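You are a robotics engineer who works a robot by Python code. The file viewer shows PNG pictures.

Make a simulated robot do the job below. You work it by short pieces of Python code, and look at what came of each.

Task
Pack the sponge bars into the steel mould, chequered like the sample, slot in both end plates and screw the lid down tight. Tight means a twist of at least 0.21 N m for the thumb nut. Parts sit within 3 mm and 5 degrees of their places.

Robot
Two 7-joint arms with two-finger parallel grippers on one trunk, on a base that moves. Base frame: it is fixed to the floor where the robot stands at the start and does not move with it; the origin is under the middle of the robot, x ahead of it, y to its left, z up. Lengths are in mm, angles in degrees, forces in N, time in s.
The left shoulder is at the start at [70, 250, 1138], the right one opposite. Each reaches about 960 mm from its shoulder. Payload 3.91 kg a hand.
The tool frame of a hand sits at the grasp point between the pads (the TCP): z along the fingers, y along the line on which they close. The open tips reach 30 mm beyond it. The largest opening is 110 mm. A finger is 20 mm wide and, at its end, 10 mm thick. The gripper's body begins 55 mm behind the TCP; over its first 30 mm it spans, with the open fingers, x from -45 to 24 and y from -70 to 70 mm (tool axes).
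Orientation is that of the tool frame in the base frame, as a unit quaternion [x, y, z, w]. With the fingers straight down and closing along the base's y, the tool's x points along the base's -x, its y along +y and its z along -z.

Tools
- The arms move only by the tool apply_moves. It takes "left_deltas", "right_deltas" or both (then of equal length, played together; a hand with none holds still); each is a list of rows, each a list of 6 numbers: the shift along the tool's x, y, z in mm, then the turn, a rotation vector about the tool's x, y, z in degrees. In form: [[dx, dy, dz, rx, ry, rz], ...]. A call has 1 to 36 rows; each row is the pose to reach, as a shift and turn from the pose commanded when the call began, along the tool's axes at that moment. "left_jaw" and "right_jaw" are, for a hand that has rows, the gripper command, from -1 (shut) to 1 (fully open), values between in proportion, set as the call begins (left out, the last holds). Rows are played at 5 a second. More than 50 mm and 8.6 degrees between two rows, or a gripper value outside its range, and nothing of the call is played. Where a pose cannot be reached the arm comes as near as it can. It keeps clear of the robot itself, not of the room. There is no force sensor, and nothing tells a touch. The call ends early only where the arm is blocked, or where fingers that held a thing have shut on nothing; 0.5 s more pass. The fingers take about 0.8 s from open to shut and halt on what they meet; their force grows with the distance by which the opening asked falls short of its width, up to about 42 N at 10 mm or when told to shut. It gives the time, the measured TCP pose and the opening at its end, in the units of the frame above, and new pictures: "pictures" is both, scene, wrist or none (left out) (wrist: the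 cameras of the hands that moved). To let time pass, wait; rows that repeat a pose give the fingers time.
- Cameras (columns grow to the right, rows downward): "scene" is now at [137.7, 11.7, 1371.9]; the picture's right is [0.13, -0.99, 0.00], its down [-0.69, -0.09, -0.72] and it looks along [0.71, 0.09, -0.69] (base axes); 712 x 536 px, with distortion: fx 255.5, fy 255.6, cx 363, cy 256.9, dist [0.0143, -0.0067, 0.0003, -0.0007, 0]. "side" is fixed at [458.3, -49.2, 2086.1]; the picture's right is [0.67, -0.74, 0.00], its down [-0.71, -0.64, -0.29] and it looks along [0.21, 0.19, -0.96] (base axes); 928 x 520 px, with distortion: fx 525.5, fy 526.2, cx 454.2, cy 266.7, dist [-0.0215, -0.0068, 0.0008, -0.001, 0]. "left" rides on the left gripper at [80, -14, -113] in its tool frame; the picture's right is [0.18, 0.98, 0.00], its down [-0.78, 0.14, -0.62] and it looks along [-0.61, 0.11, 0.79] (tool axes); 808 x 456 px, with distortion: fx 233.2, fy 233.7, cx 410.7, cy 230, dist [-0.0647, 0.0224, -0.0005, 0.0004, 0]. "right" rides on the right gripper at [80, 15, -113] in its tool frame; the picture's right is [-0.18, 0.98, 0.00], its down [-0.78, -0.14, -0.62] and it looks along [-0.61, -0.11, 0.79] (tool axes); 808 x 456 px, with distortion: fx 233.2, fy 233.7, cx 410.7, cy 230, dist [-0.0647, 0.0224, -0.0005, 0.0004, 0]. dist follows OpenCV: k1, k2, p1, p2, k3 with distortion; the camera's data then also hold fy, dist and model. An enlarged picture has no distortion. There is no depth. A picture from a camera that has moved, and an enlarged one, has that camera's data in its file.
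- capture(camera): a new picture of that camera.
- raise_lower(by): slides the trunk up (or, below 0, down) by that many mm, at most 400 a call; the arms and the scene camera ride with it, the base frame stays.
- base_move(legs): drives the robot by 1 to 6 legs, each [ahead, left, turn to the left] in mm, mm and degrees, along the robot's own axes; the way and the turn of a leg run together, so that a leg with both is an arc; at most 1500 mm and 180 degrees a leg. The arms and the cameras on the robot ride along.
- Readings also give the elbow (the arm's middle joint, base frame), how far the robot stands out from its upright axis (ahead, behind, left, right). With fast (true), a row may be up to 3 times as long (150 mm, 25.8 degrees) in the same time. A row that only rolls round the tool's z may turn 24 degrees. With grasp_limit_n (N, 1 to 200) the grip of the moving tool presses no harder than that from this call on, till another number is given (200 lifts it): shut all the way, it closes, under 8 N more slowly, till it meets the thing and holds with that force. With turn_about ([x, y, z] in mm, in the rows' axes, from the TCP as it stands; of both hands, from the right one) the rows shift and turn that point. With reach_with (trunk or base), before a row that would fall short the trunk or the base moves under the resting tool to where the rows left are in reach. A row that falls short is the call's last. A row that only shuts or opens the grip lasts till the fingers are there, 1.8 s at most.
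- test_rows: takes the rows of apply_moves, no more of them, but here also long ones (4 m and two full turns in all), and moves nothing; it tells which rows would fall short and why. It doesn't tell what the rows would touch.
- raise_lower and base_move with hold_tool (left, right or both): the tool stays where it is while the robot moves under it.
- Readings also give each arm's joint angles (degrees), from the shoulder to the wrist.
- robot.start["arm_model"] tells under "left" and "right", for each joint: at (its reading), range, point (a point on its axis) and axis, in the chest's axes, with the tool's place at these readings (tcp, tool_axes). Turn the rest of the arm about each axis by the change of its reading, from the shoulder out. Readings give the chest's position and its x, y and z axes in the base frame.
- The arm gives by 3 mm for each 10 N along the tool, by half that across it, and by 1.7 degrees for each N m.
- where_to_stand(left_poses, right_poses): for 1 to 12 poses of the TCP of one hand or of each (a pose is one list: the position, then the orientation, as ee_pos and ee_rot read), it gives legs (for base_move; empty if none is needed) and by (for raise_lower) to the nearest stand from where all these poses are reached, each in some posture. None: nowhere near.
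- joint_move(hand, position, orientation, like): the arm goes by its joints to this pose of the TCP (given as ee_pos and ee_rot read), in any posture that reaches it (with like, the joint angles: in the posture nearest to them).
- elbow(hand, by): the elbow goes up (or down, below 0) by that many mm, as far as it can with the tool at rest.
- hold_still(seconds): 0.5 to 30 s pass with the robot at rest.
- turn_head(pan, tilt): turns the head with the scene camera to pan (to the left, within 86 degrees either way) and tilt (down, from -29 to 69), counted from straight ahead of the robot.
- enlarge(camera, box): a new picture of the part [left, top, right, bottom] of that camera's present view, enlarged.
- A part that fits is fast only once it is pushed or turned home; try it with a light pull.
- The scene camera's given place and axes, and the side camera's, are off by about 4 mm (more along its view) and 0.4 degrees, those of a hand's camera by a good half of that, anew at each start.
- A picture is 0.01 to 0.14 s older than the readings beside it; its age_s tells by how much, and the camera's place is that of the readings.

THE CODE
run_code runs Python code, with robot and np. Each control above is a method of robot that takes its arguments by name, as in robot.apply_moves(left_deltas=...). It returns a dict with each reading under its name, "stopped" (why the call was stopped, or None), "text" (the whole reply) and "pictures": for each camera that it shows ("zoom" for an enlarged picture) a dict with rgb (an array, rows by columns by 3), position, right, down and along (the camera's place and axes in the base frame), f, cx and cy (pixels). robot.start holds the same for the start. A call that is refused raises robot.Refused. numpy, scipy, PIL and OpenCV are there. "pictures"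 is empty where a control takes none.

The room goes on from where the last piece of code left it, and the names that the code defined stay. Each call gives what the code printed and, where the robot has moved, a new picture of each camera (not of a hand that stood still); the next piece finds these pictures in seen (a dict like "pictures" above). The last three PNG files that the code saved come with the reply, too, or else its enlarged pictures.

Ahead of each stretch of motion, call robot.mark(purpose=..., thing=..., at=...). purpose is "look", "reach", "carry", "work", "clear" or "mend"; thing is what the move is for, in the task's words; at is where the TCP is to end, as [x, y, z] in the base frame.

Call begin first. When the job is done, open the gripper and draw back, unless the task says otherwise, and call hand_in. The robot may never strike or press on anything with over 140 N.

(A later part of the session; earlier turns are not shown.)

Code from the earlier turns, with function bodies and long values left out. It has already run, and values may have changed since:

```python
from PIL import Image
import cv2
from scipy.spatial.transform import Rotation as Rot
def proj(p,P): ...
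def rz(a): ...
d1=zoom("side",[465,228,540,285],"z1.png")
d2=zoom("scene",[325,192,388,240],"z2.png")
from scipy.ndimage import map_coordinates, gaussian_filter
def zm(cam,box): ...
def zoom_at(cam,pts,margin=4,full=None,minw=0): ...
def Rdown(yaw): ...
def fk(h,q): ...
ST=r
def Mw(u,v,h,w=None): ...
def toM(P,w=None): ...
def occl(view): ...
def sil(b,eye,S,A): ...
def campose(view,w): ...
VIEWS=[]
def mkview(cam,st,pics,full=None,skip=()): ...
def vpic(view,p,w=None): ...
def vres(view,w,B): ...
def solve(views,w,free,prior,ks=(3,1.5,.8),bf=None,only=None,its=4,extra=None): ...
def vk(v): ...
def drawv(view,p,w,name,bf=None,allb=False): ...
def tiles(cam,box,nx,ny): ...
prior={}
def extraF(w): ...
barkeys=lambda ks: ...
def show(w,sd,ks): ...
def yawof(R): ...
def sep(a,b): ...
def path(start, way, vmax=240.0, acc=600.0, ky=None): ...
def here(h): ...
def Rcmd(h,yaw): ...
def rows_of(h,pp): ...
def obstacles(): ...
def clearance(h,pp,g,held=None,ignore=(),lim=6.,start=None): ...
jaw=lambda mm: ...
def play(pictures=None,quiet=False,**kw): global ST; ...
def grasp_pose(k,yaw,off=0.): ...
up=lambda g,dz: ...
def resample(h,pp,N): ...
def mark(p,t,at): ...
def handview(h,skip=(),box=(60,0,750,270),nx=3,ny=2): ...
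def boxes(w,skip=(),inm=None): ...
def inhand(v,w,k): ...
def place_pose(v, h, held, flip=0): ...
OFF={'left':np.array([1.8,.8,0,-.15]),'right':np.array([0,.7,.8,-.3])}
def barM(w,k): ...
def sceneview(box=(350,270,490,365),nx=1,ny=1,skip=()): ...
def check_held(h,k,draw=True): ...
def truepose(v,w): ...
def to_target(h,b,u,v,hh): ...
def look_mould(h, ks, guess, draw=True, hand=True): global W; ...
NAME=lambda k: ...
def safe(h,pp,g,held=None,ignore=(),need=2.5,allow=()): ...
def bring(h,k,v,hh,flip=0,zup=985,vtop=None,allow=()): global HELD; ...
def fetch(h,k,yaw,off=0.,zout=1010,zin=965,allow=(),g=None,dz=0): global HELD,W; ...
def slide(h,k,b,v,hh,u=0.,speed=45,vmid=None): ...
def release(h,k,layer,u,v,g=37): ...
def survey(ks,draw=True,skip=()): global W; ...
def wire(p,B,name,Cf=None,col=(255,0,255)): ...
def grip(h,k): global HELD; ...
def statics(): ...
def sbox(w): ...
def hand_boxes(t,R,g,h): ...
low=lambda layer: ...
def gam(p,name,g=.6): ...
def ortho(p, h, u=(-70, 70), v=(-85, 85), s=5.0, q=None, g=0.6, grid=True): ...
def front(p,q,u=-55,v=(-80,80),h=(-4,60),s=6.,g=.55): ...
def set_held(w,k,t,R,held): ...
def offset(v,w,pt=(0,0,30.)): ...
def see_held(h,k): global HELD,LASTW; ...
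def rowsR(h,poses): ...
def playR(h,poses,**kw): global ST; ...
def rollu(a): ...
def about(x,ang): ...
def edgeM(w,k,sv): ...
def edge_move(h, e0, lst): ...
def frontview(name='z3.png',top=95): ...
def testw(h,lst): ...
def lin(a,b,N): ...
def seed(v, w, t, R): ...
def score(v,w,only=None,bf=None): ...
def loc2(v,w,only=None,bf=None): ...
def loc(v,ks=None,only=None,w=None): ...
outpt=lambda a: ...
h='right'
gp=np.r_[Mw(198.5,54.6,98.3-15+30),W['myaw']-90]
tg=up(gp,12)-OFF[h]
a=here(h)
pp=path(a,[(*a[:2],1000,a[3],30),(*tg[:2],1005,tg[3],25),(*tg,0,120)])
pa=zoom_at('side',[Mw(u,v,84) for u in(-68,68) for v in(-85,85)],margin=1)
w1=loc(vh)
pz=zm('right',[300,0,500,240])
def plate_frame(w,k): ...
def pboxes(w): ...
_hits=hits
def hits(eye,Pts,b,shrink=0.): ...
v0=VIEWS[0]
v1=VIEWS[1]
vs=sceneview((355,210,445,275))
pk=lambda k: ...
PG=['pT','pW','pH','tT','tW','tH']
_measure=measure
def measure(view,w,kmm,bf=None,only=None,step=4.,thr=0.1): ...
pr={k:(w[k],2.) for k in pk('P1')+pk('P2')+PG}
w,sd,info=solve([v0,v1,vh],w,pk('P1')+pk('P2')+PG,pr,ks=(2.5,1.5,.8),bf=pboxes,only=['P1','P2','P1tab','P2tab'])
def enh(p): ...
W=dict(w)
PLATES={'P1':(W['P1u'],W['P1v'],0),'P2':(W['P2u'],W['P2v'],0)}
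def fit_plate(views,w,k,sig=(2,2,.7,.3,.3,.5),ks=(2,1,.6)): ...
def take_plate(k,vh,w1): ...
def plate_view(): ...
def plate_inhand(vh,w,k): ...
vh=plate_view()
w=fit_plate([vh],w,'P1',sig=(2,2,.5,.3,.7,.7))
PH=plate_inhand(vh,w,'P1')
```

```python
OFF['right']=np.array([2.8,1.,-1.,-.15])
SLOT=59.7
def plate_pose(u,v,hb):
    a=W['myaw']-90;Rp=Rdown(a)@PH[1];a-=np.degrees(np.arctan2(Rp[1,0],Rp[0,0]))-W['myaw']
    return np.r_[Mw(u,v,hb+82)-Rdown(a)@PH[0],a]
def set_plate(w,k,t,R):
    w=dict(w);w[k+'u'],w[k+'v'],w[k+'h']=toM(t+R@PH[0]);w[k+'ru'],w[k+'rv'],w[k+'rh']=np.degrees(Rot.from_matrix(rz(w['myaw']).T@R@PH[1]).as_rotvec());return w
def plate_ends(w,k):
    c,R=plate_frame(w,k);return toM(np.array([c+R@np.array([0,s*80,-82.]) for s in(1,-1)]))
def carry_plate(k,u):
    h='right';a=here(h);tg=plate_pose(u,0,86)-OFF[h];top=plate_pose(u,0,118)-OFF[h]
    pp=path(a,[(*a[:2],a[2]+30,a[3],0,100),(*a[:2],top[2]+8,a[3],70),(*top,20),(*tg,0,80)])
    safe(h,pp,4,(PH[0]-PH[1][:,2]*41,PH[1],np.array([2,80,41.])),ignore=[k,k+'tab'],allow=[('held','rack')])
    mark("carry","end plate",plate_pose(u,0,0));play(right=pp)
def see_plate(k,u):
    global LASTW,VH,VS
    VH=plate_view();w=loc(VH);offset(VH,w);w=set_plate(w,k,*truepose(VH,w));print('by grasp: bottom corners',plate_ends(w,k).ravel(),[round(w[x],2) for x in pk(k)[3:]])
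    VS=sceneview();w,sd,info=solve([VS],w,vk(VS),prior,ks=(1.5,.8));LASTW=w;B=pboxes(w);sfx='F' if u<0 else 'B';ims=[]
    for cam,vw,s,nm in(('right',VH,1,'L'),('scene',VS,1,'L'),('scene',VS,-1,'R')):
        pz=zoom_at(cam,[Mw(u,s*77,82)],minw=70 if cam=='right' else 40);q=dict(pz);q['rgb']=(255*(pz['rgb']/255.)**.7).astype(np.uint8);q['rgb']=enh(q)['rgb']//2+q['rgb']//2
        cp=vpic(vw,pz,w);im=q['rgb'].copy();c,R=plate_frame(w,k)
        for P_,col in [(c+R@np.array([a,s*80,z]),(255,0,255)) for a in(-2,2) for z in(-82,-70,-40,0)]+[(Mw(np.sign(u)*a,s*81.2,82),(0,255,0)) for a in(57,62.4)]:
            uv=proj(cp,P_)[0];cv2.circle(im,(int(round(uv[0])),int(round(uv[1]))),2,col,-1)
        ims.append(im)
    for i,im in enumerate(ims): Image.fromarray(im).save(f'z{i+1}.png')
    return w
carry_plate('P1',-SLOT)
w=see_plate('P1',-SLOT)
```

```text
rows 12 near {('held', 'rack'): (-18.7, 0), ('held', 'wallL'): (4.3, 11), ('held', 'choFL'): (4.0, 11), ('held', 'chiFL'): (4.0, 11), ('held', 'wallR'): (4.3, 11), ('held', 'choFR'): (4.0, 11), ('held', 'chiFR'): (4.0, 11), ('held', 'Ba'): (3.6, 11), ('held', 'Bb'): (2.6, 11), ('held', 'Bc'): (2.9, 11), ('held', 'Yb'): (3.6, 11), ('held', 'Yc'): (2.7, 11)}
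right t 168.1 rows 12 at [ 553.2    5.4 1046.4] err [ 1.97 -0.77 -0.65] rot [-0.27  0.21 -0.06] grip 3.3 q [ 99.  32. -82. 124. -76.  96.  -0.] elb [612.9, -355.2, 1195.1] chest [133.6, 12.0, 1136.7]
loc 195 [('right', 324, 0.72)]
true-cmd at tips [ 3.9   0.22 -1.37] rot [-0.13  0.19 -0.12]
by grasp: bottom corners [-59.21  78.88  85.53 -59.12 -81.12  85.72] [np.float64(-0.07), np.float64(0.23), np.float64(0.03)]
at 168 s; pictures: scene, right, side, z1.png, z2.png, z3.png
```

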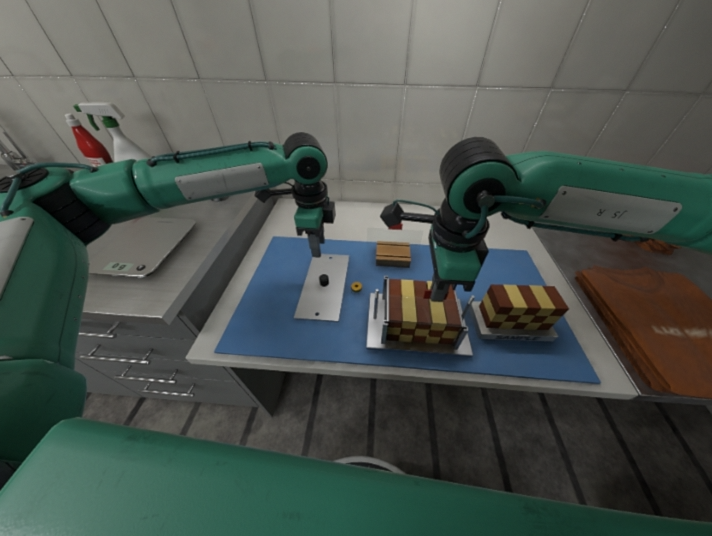

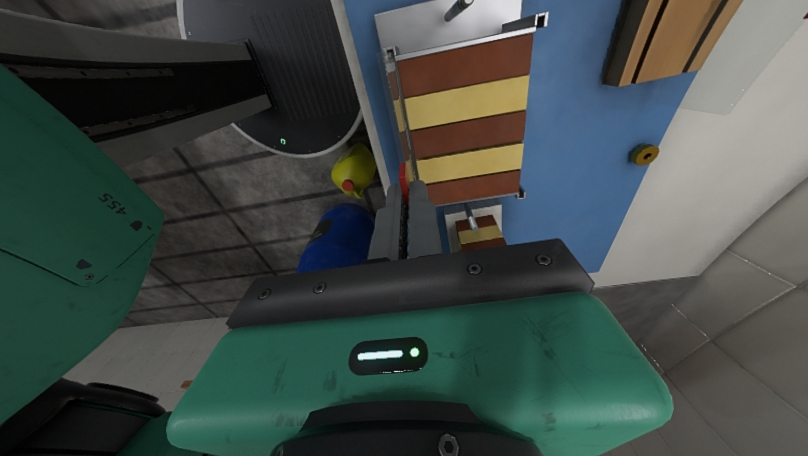

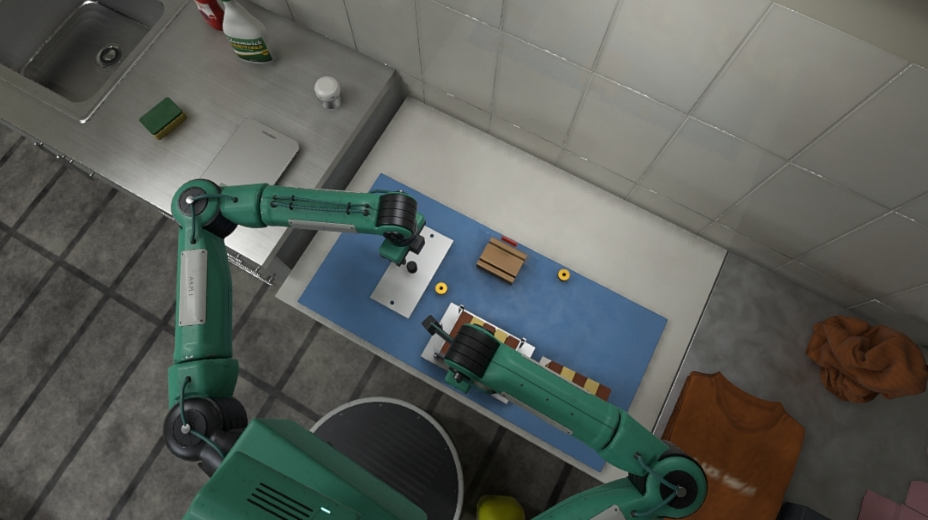

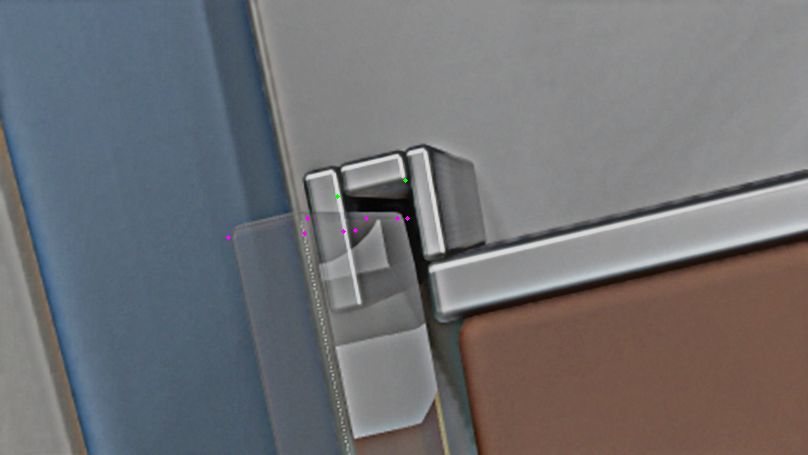

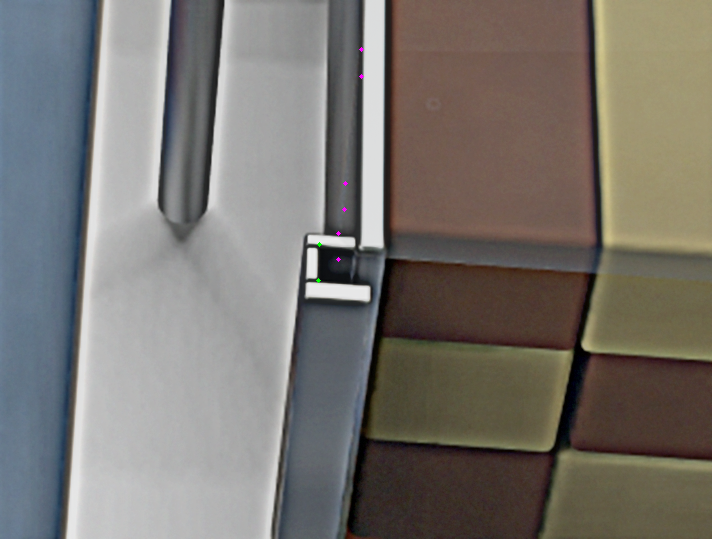

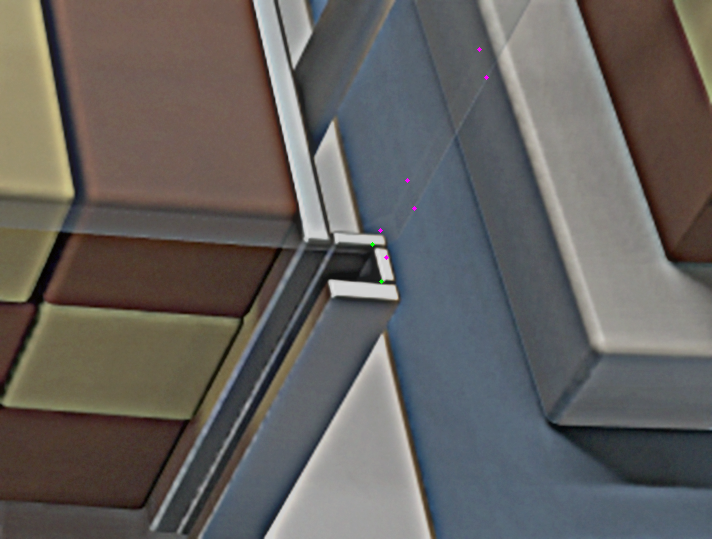

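```python
def dM(h,du,dv,dh,dy=0): return here(h)+np.r_[rz(W['myaw'])@np.array([du,dv,dh],float),dy]
h='right'
play(right=[dM(h,-.1,.95,-.7),dM(h,-.1,.95,-2.2),dM(h,-.1,.95,-5),dM(h,-.1,.95,-8.3),dM(h,-.1,.95,-10.5)])
w=see_plate('P1',-SLOT)
w=fit_plate([VH],w,'P1',sig=(1,1,2,.3,.5,.5));print(plate_ends(w,'P1'))
```

```text
right t 169.4 rows 5 at [ 553.8    6.7 1037.8] err [ 2.88 -0.38  1.25] rot [-0.34  0.12 -0.06] grip 3.3 q [ 98.  32. -83. 124. -78.  96.   0.] elb [614.9, -353.6, 1188.8] chest [133.5, 11.7, 1136.7]
loc 229 [('right', 351, 0.46)]
true-cmd at tips [3.49 1.19 0.12] rot [-0.1   0.06 -0.13]
by grasp: bottom corners [-59.24  80.87  76.52 -59.2  -79.13  76.72] [np.float64(-0.07), np.float64(0.09), np.float64(0.02)]
P1u=-59.04±0.15, P1v=1.61±0.17, P1h=159.63±1.31, P1ru=-0.13±0.17, P1rv=0.22±0.10, P1rh=-0.11±0.15
[('right', 49, 0.44)]
[[-59.21  81.42  77.44]
 [-59.52 -78.58  77.82]]
at 169 s; pictures: scene, right, side, z1.png, z2.png, z3.png
```

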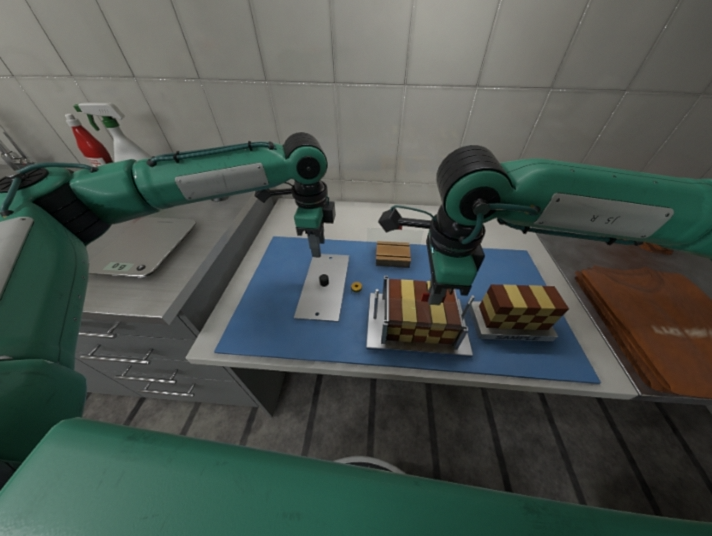

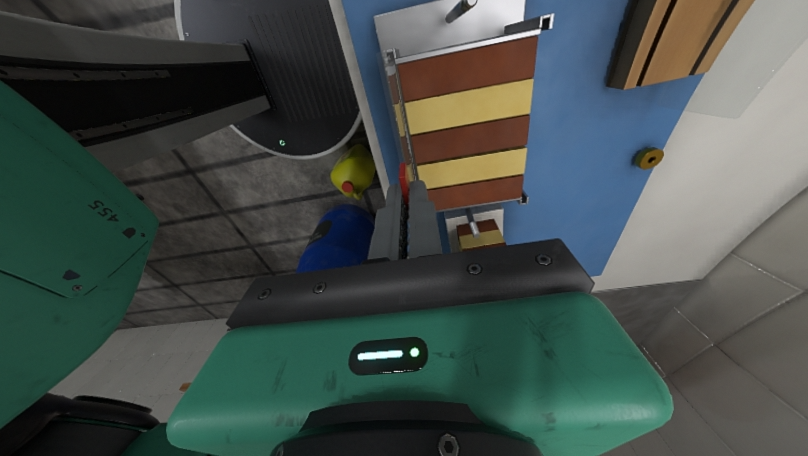

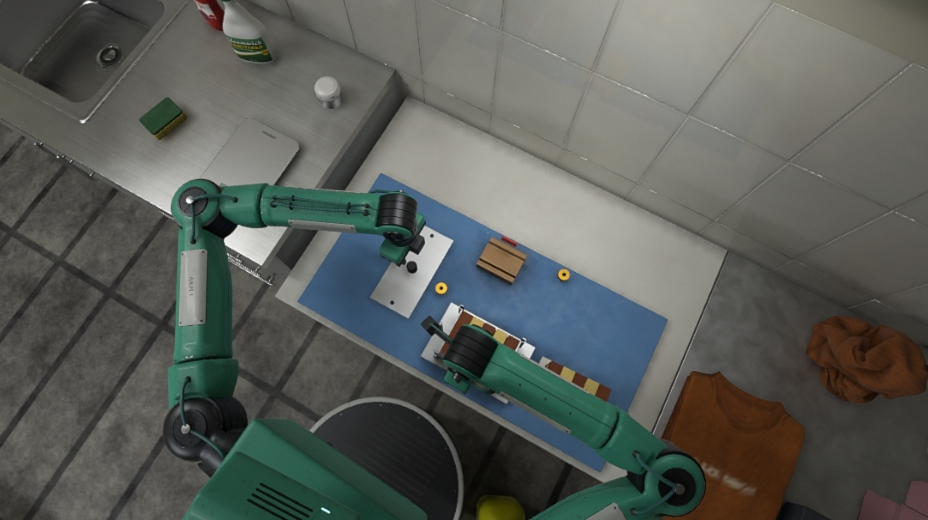

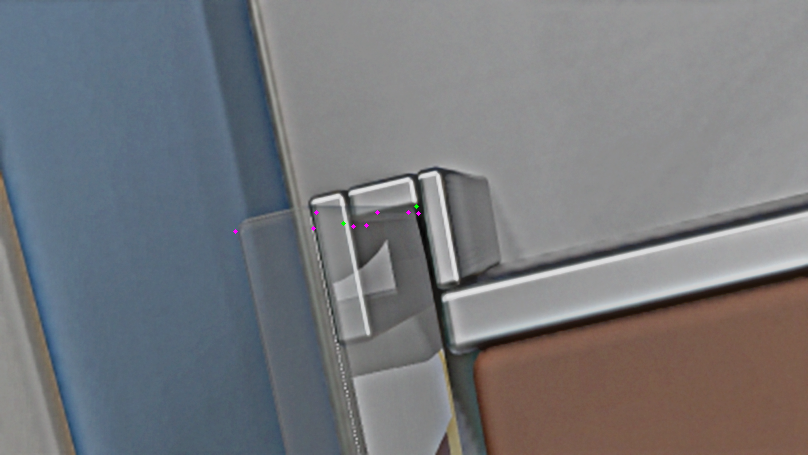

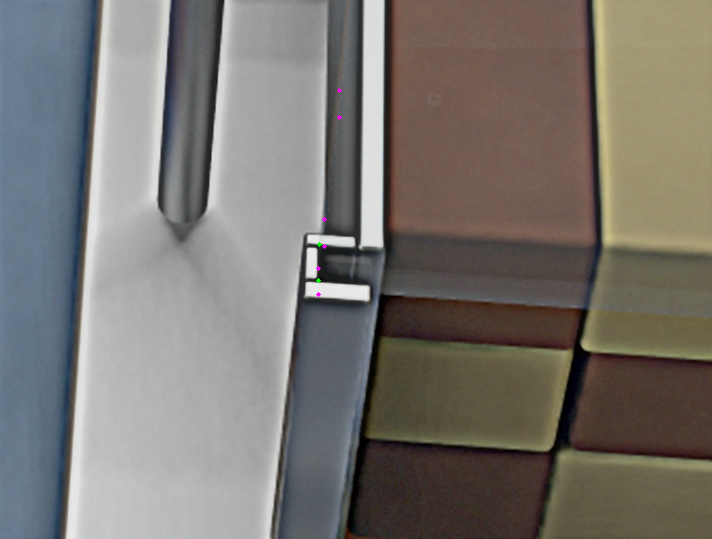

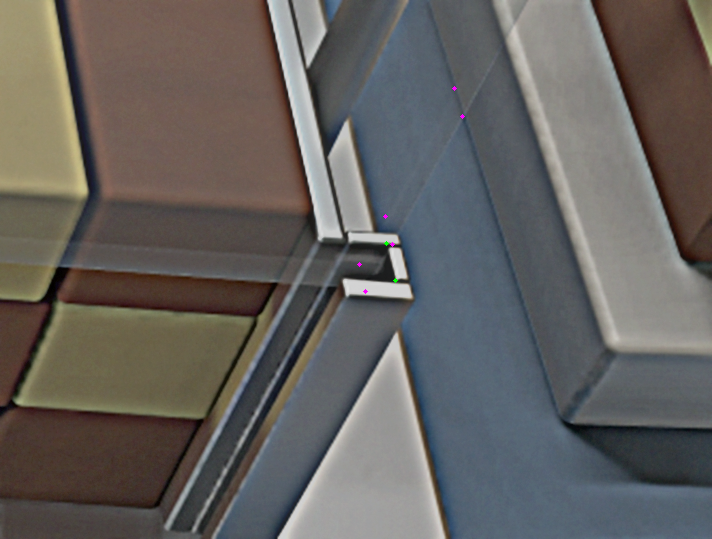

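```python
play(right=path(here(h),[(*dM(h,-.3,-1.0,-10),3,50),(*dM(h,-.35,-1.0,-70),3,80),(*dM(h,-.35,-1.0,-77),0,25)]))
VH=plate_view();w=loc(VH);offset(VH,w);w=set_plate(w,'P1',*truepose(VH,w));print(plate_ends(w,'P1'))
VS=sceneview();w,sd,info=solve([VS],w,vk(VS),prior,ks=(1.5,.8))
w=fit_plate([VH,VS],w,'P1',sig=(1,1,2,.3,.5,.5));print(plate_ends(w,'P1'))
drawv(VS,VS['pics'][0],w,'z1.png',pboxes);gam(enh(zoom_at('scene',[Mw(-62,v,h_) for v in(-90,90) for h_ in(0,100)],margin=1)),'z2.png',1)
```

```text
right t 171.3 rows 7 at [553.    7.5 959.3] err [ 2.2   1.48 -0.25] rot [-0.27  0.21 -0.06] grip 3.3 q [ 91.  32. -88. 126. -88.  92.   1.] elb [619.2, -357.0, 1143.5] chest [133.6, 12.0, 1136.7]
loc 198 [('right', 309, 0.54)]
true-cmd at tips [ 3.41  1.7  -0.78] rot [-0.05  0.09 -0.07]
[[-59.69  80.46  -1.31]
 [-59.45 -79.54  -1.26]]
P1u=-59.39±0.11, P1v=0.79±0.17, P1h=81.24±0.30, P1ru=-0.00±0.25, P1rv=0.13±0.13, P1rh=-0.03±0.16
[('right', 17, 0.26), ('scene', 33, 0.19)]
[[-59.53  80.78  -0.77]
 [-59.62 -79.22  -0.75]]
at 171 s; pictures: scene, right, side, z1.png, z2.png
```

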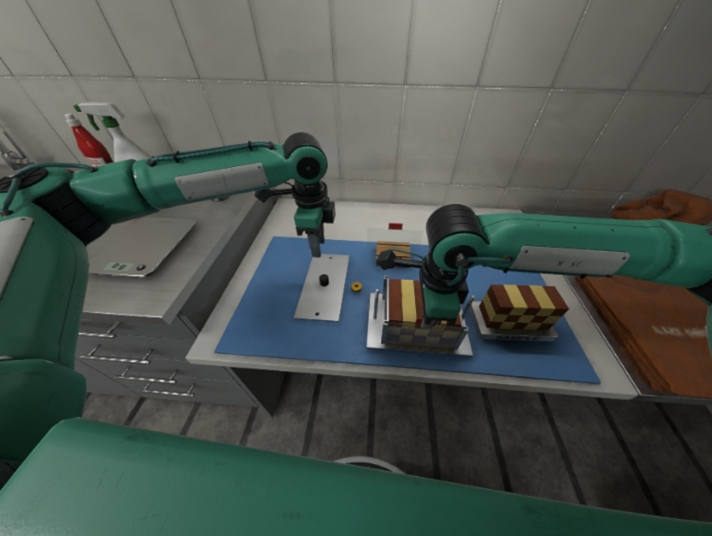

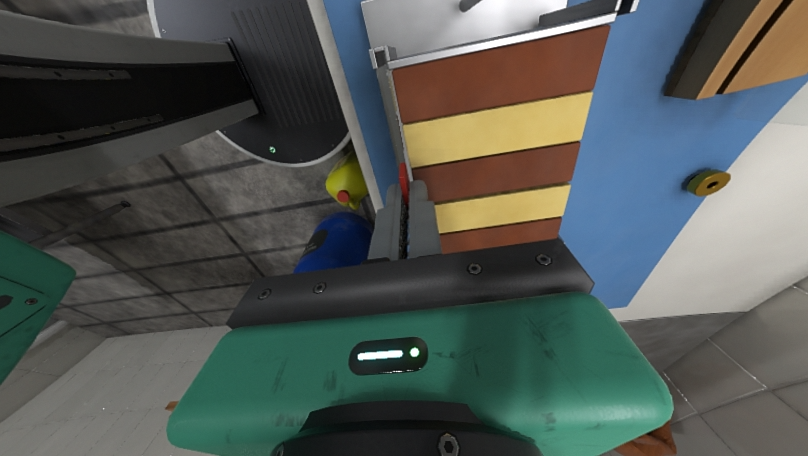

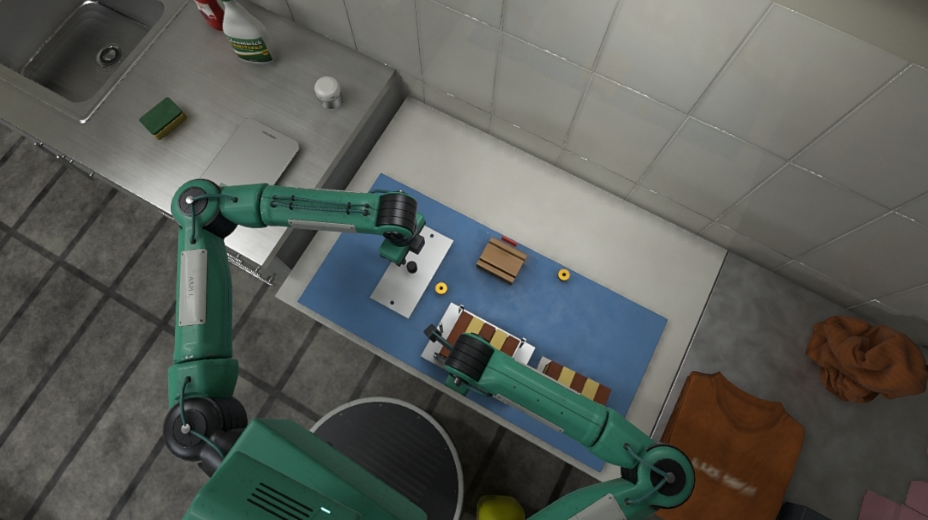

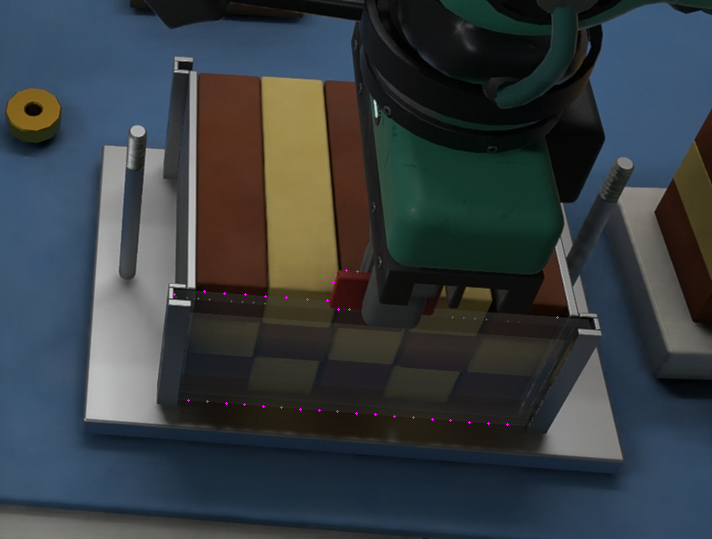

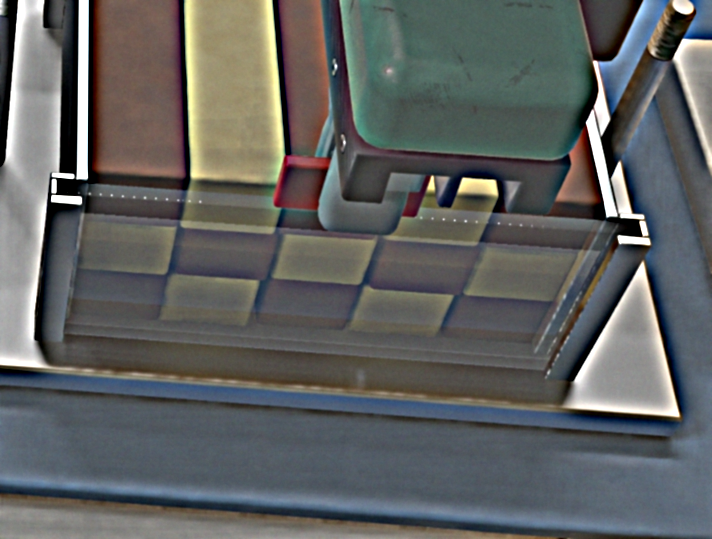

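```python
mark("work","end plate",dM(h,0,0,-2))
play(right=[dM(h,0,-.3,-2.2)])
VH=plate_view();w=loc(VH);offset(VH,w);w=set_plate(w,'P1',*truepose(VH,w));print(plate_ends(w,'P1'))
VS=sceneview();w,sd,info=solve([VS],w,vk(VS),prior,ks=(1.5,.8))
w=fit_plate([VH,VS],w,'P1',sig=(1,1,2,.3,.5,.5));print(plate_ends(w,'P1'))
drawv(VS,VS['pics'][0],w,'z1.png',pboxes)
```

```text
right t 171.6 rows 1 at [553.1   7.2 959.3] err [2.23 1.47 1.95] rot [-0.18  0.14 -0.06] grip 3.3 q [ 91.  32. -88. 126. -88.  91.   0.] elb [615.2, -360.7, 1141.9] chest [133.3, 12.2, 1136.8]
loc 195 [('right', 309, 0.57)]
true-cmd at tips [3.48 1.68 1.31] rot [-0.03  0.04 -0.07]
[[-59.53  80.15  -1.4 ]
 [-59.3  -79.85  -1.39]]
P1u=-59.32±0.11, P1v=0.47±0.17, P1h=81.26±0.30, P1ru=0.01±0.25, P1rv=0.11±0.13, P1rh=-0.04±0.16
[('right', 17, 0.28), ('scene', 32, 0.18)]
[[-59.42  80.48  -0.74]
 [-59.55 -79.52  -0.75]]
at 172 s; pictures: scene, side, z1.png
```

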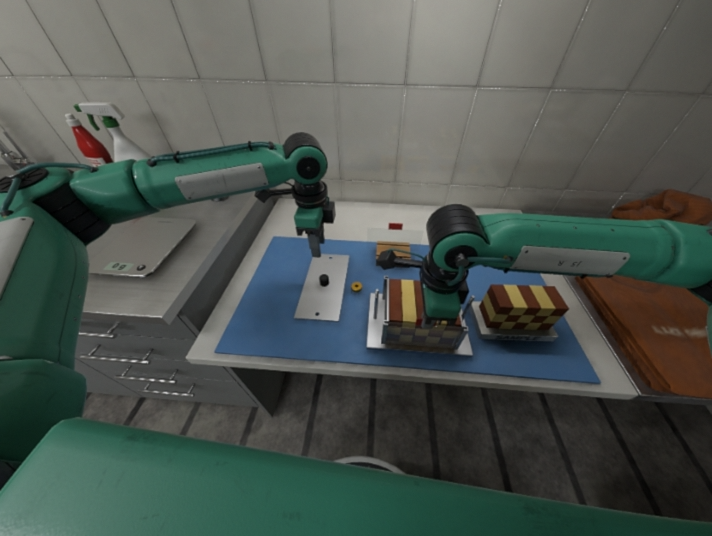

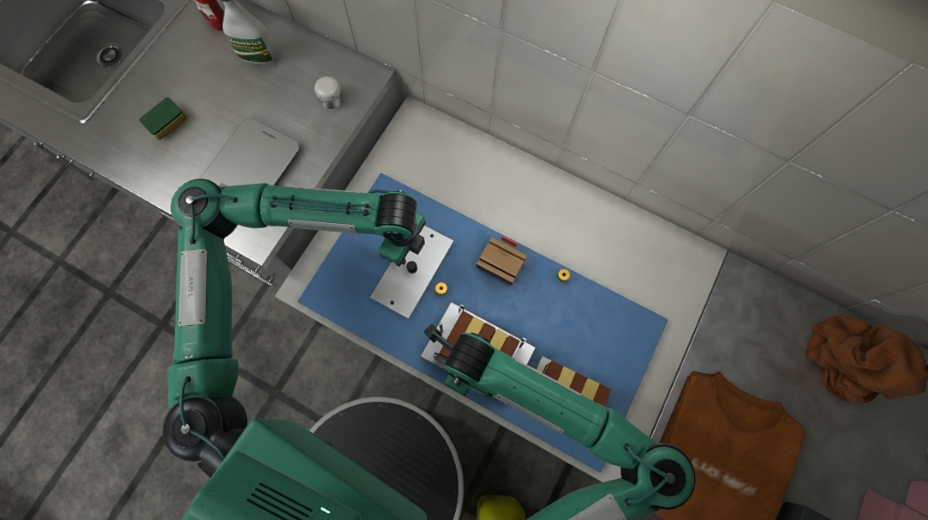

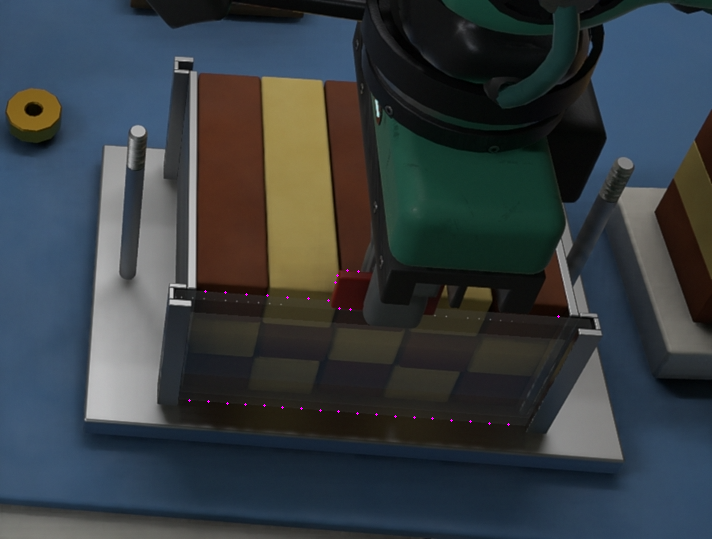

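```python
W=dict(w);PLATES['P1']=(-59.5,.4,1)
mark("clear","end plate",dM(h,0,0,40))
play(right=[dM(h,0,0,1.5),dM(h,0,0,2.)],right_jaw=jaw(20))
assert ST['right_grip_width']>12
gp=np.r_[Mw(W['P2u'],54.2,W['P2h']+21.8-15+30),W['myaw']-90];tg=gp-OFF[h];a=here(h)
pp=path(a,[(*a[:2],1010,a[3],25),(*tg[:2],1005,tg[3],25),(*tg,0,100)]);safe(h,pp,20)
mark("reach","end plate",gp);play(right=pp)
vh=plate_view();w=loc(vh);offset(vh,w);w=fit_plate([vh],w,'P2');PH=plate_inhand(vh,w,'P2')
drawv(vh,enh(zm('right',[200,0,620,270])),w,'z1.png',pboxes)
```

```text
right t 172.3 rows 2 at [553.8   5.6 959. ] err [ 2.93 -0.13 -0.35] rot [-0.27  0.21 -0.06] grip 20.1 q [ 91.  33. -88. 126. -88.  92.   0.] elb [615.2, -360.7, 1141.9] chest [133.5, 12.0, 1136.6]
rows 12 near {('fp', 'Bc'): (7.5, 0), ('fp', 'Yb'): (7.5, 0), ('fp', 'Yc'): (7.5, 0), ('fp', 'P1tab'): (6.7, 0), ('fm', 'P1tab'): (7.1, 1), ('fp', 'P2tab'): (7.5, 11), ('fm', 'P2tab'): (7.5, 10), ('fp', 'P2'): (8.0, 11)}
right t 175.8 rows 12 at [842.2 128.7 952.7] err [ 2.46 -1.44 -1.86] rot [-0.27  0.21 -0.16] grip 20.1 q [ 90.   7. -89.  58. -90.  91. -42.] elb [640.1, -183.2, 1141.4] chest [134.8, 13.7, 1136.3]
loc 165 [('right', 255, 0.65)]
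true-cmd at tips [ 3.16  0.74 -2.09] rot [-0.01  0.13 -0.24]
P2u=250.06±0.09, P2v=54.85±0.13, P2h=75.77±0.62, P2ru=0.10±0.15, P2rv=-0.07±0.13, P2rh=-0.07±0.12
[('right', 59, 0.26)]
plate in hand [ 0.98  0.36 35.43] [-0.19  0.08 -0.03]
at 176 s; pictures: scene, right, side, z1.png
```

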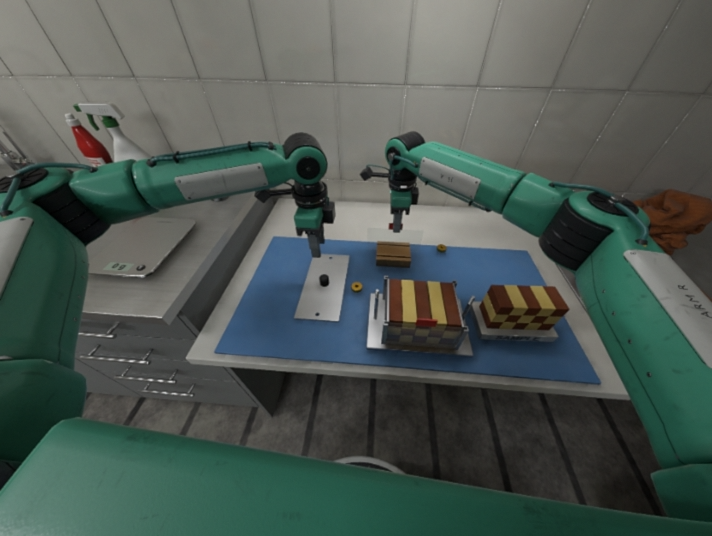

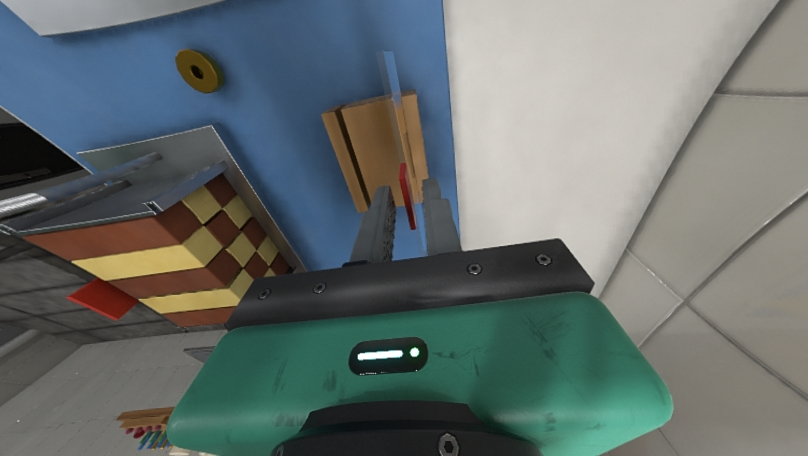

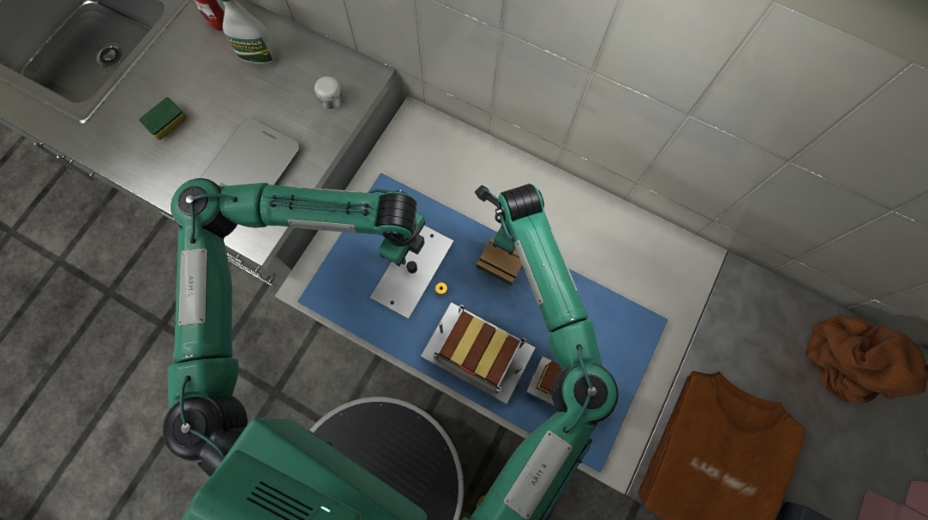

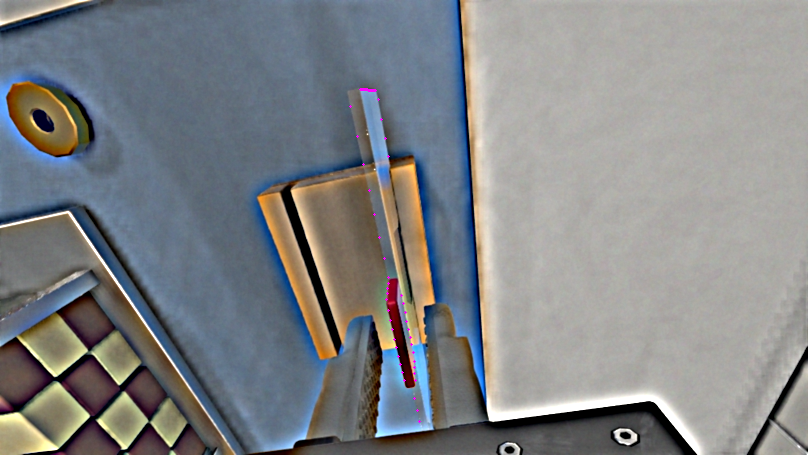

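```python
play(right=[here(h)],right_jaw=-1,grasp_limit_n=20)
vh=plate_view();w=loc(vh,w=w);offset(vh,w);w=fit_plate([vh],w,'P2',sig=(2,2,.5,.3,.7,.7));PH=plate_inhand(vh,w,'P2')
OFF['right']=np.array([3.3,1.,-1.,-.13])
carry_plate('P2',SLOT)
w=see_plate('P2',SLOT)
```

```text
right t 176.7 rows 1 at [841.8 131.4 952.8] err [ 2.06  1.26 -1.76] rot [-0.3  -0.2  -0.16] grip 3.3 q [ 90.   7. -89.  58. -91.  91. -42.] elb [640.1, -183.2, 1141.4] chest [134.6, 13.6, 1136.4]
loc 161 [('right', 266, 0.74)]
true-cmd at tips [ 2.6   1.47 -1.53] rot [-0.14 -0.16 -0.21]
P2u=249.51±0.17, P2v=55.41±0.13, P2h=75.87±0.48, P2ru=0.05±0.15, P2rv=-0.41±0.16, P2rh=0.02±0.24
[('right', 39, 0.22)]
plate in hand [ 0.73  0.16 35.88] [-0.29  0.22 -0.08]
rows 11 near {('held', 'rack'): (-15.7, 0), ('held', 'wallL'): (4.6, 10), ('held', 'choBL'): (4.3, 10), ('held', 'chiBL'): (4.3, 10), ('held', 'wallR'): (4.0, 10), ('held', 'choBR'): (3.7, 10), ('held', 'chiBR'): (3.7, 10), ('held', 'Ba'): (2.7, 10), ('held', 'Bb'): (3.5, 10), ('held', 'Bc'): (3.6, 10), ('held', 'Yb'): (3.0, 10), ('held', 'Yc'): (4.1, 10)}
right t 179.3 rows 11 at [ 668.6   33.2 1045.6] err [ 1.61  0.02 -0.56] rot [-0.18  0.14 -0.05] grip 3.5 q [ 97.  28. -84. 104. -81.  98. -16.] elb [623.7, -332.6, 1187.9] chest [133.3, 13.1, 1136.5]
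loc 273 [('right', 447, 0.74)]
true-cmd at tips [ 2.21  1.74 -0.68] rot [-0.01  0.19 -0.04]
by grasp: bottom corners [ 58.81  81.33  86.67  59.06 -78.66  85.97] [np.float64(0.25), np.float64(-0.11), np.float64(0.09)]
at 179 s; pictures: scene, right, side, z1.png, z2.png, z3.png
```

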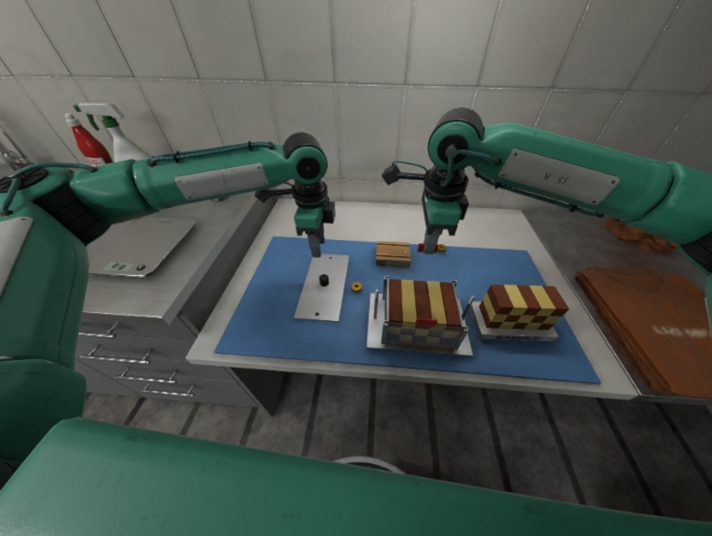

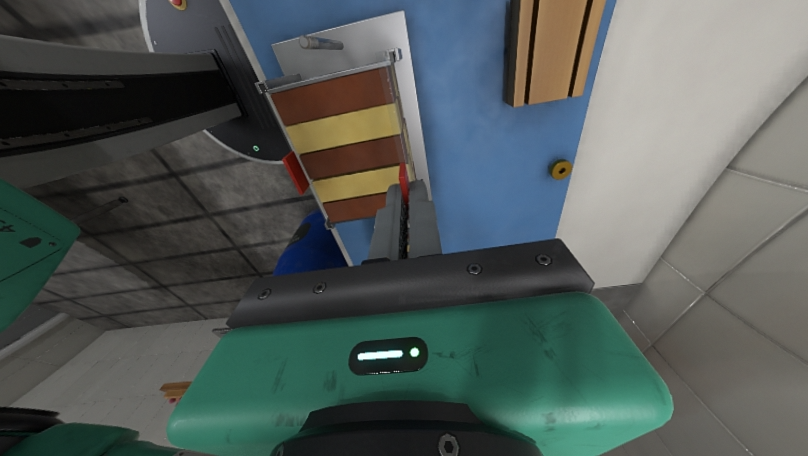

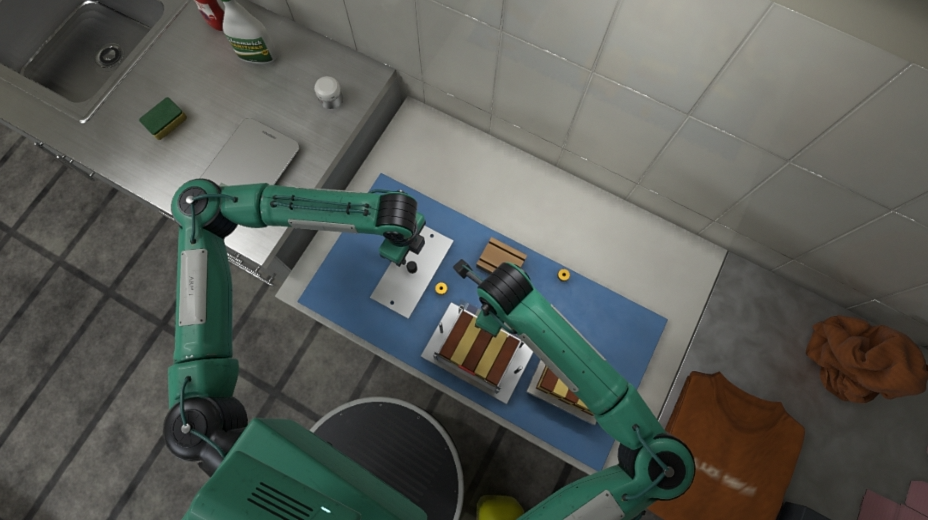

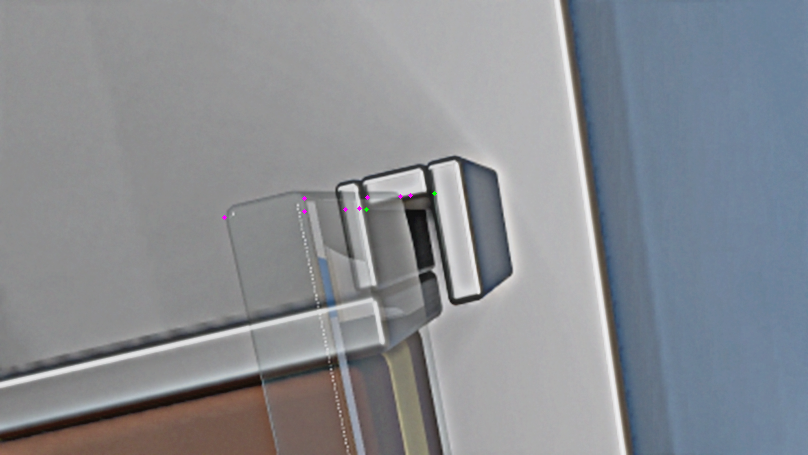

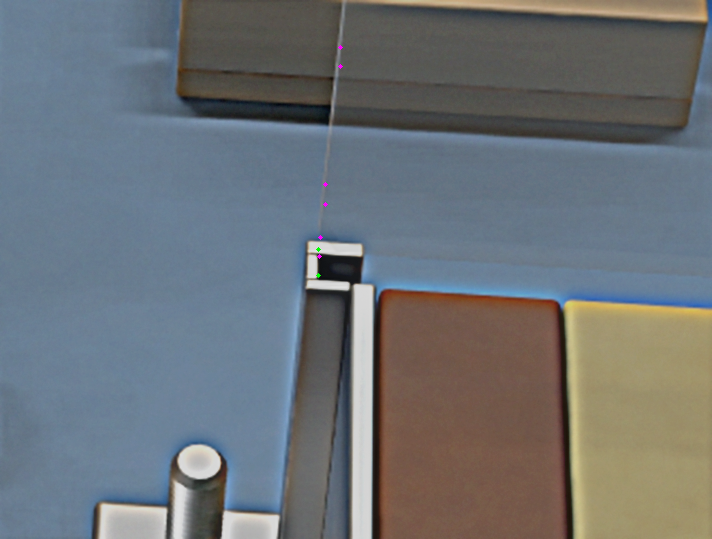

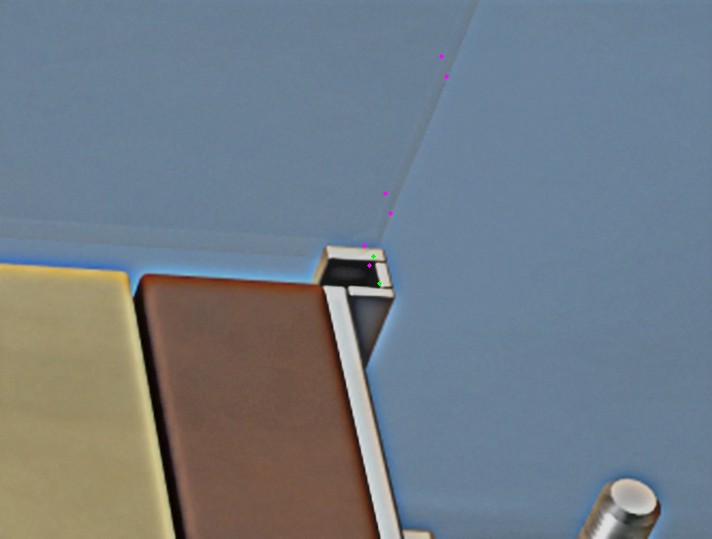

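```python
play(right=[dM(h,.85,-1.45,-1.,-.08),dM(h,.85,-1.45,-2.2,-.08)])
w=see_plate('P2',SLOT);E=plate_ends(w,'P2');du=SLOT+.1-E[:,0].mean();dv=-.2-E[:,1].mean();print(du,dv)
assert abs(du)<.8 and abs(dv)<1.2
play(right=[dM(h,du,dv,-1.5),dM(h,du,dv,-4),dM(h,du,dv,-7),dM(h,du,dv,-9)])
w=see_plate('P2',SLOT)
w=fit_plate([VH,VS],w,'P2',sig=(1,1,2,.3,.5,.5));print(plate_ends(w,'P2'))
```

```text
right t 179.9 rows 2 at [ 669.8   31.3 1044.2] err [ 1.65 -0.67  0.24] rot [-0.2   0.3   0.19] grip 3.5 q [ 97.  29. -84. 104. -82.  98. -17.] elb [620.9, -334.2, 1183.5] chest [133.3, 13.0, 1136.5]
loc 273 [('right', 489, 0.84)]
true-cmd at tips [ 2.02  1.42 -0.77] rot [0.   0.24 0.06]
by grasp: bottom corners [ 59.31  79.65  84.42  59.62 -80.34  83.65] [np.float64(0.28), np.float64(-0.06), np.float64(0.11)]
0.33594975019448015 0.14541609385584592
right t 181.0 rows 4 at [ 670.8   32.6 1036. ] err [2.36 0.41 1.04] rot [-0.11  0.23  0.19] grip 3.5 q [ 96.  29. -84. 105. -82.  97. -17.] elb [624.3, -335.2, 1179.5] chest [133.3, 13.0, 1136.5]
loc 266 [('right', 468, 0.89)]
true-cmd at tips [ 2.56  1.34 -0.32] rot [0.01 0.24 0.03]
by grasp: bottom corners [ 60.2   79.61  75.88  60.41 -80.39  75.08] [np.float64(0.28), np.float64(-0.06), np.float64(0.08)]
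P2u=60.03±0.15, P2v=-0.48±0.13, P2h=158.33±1.37, P2ru=0.26±0.15, P2rv=0.41±0.12, P2rh=-0.32±0.15
[('right', 44, 0.38), ('scene', 22, 0.92)]
[[ 59.9   79.89  76.69]
 [ 59.   -80.11  75.98]]
at 181 s; pictures: scene, right, side, z1.png, z2.png, z3.png
```

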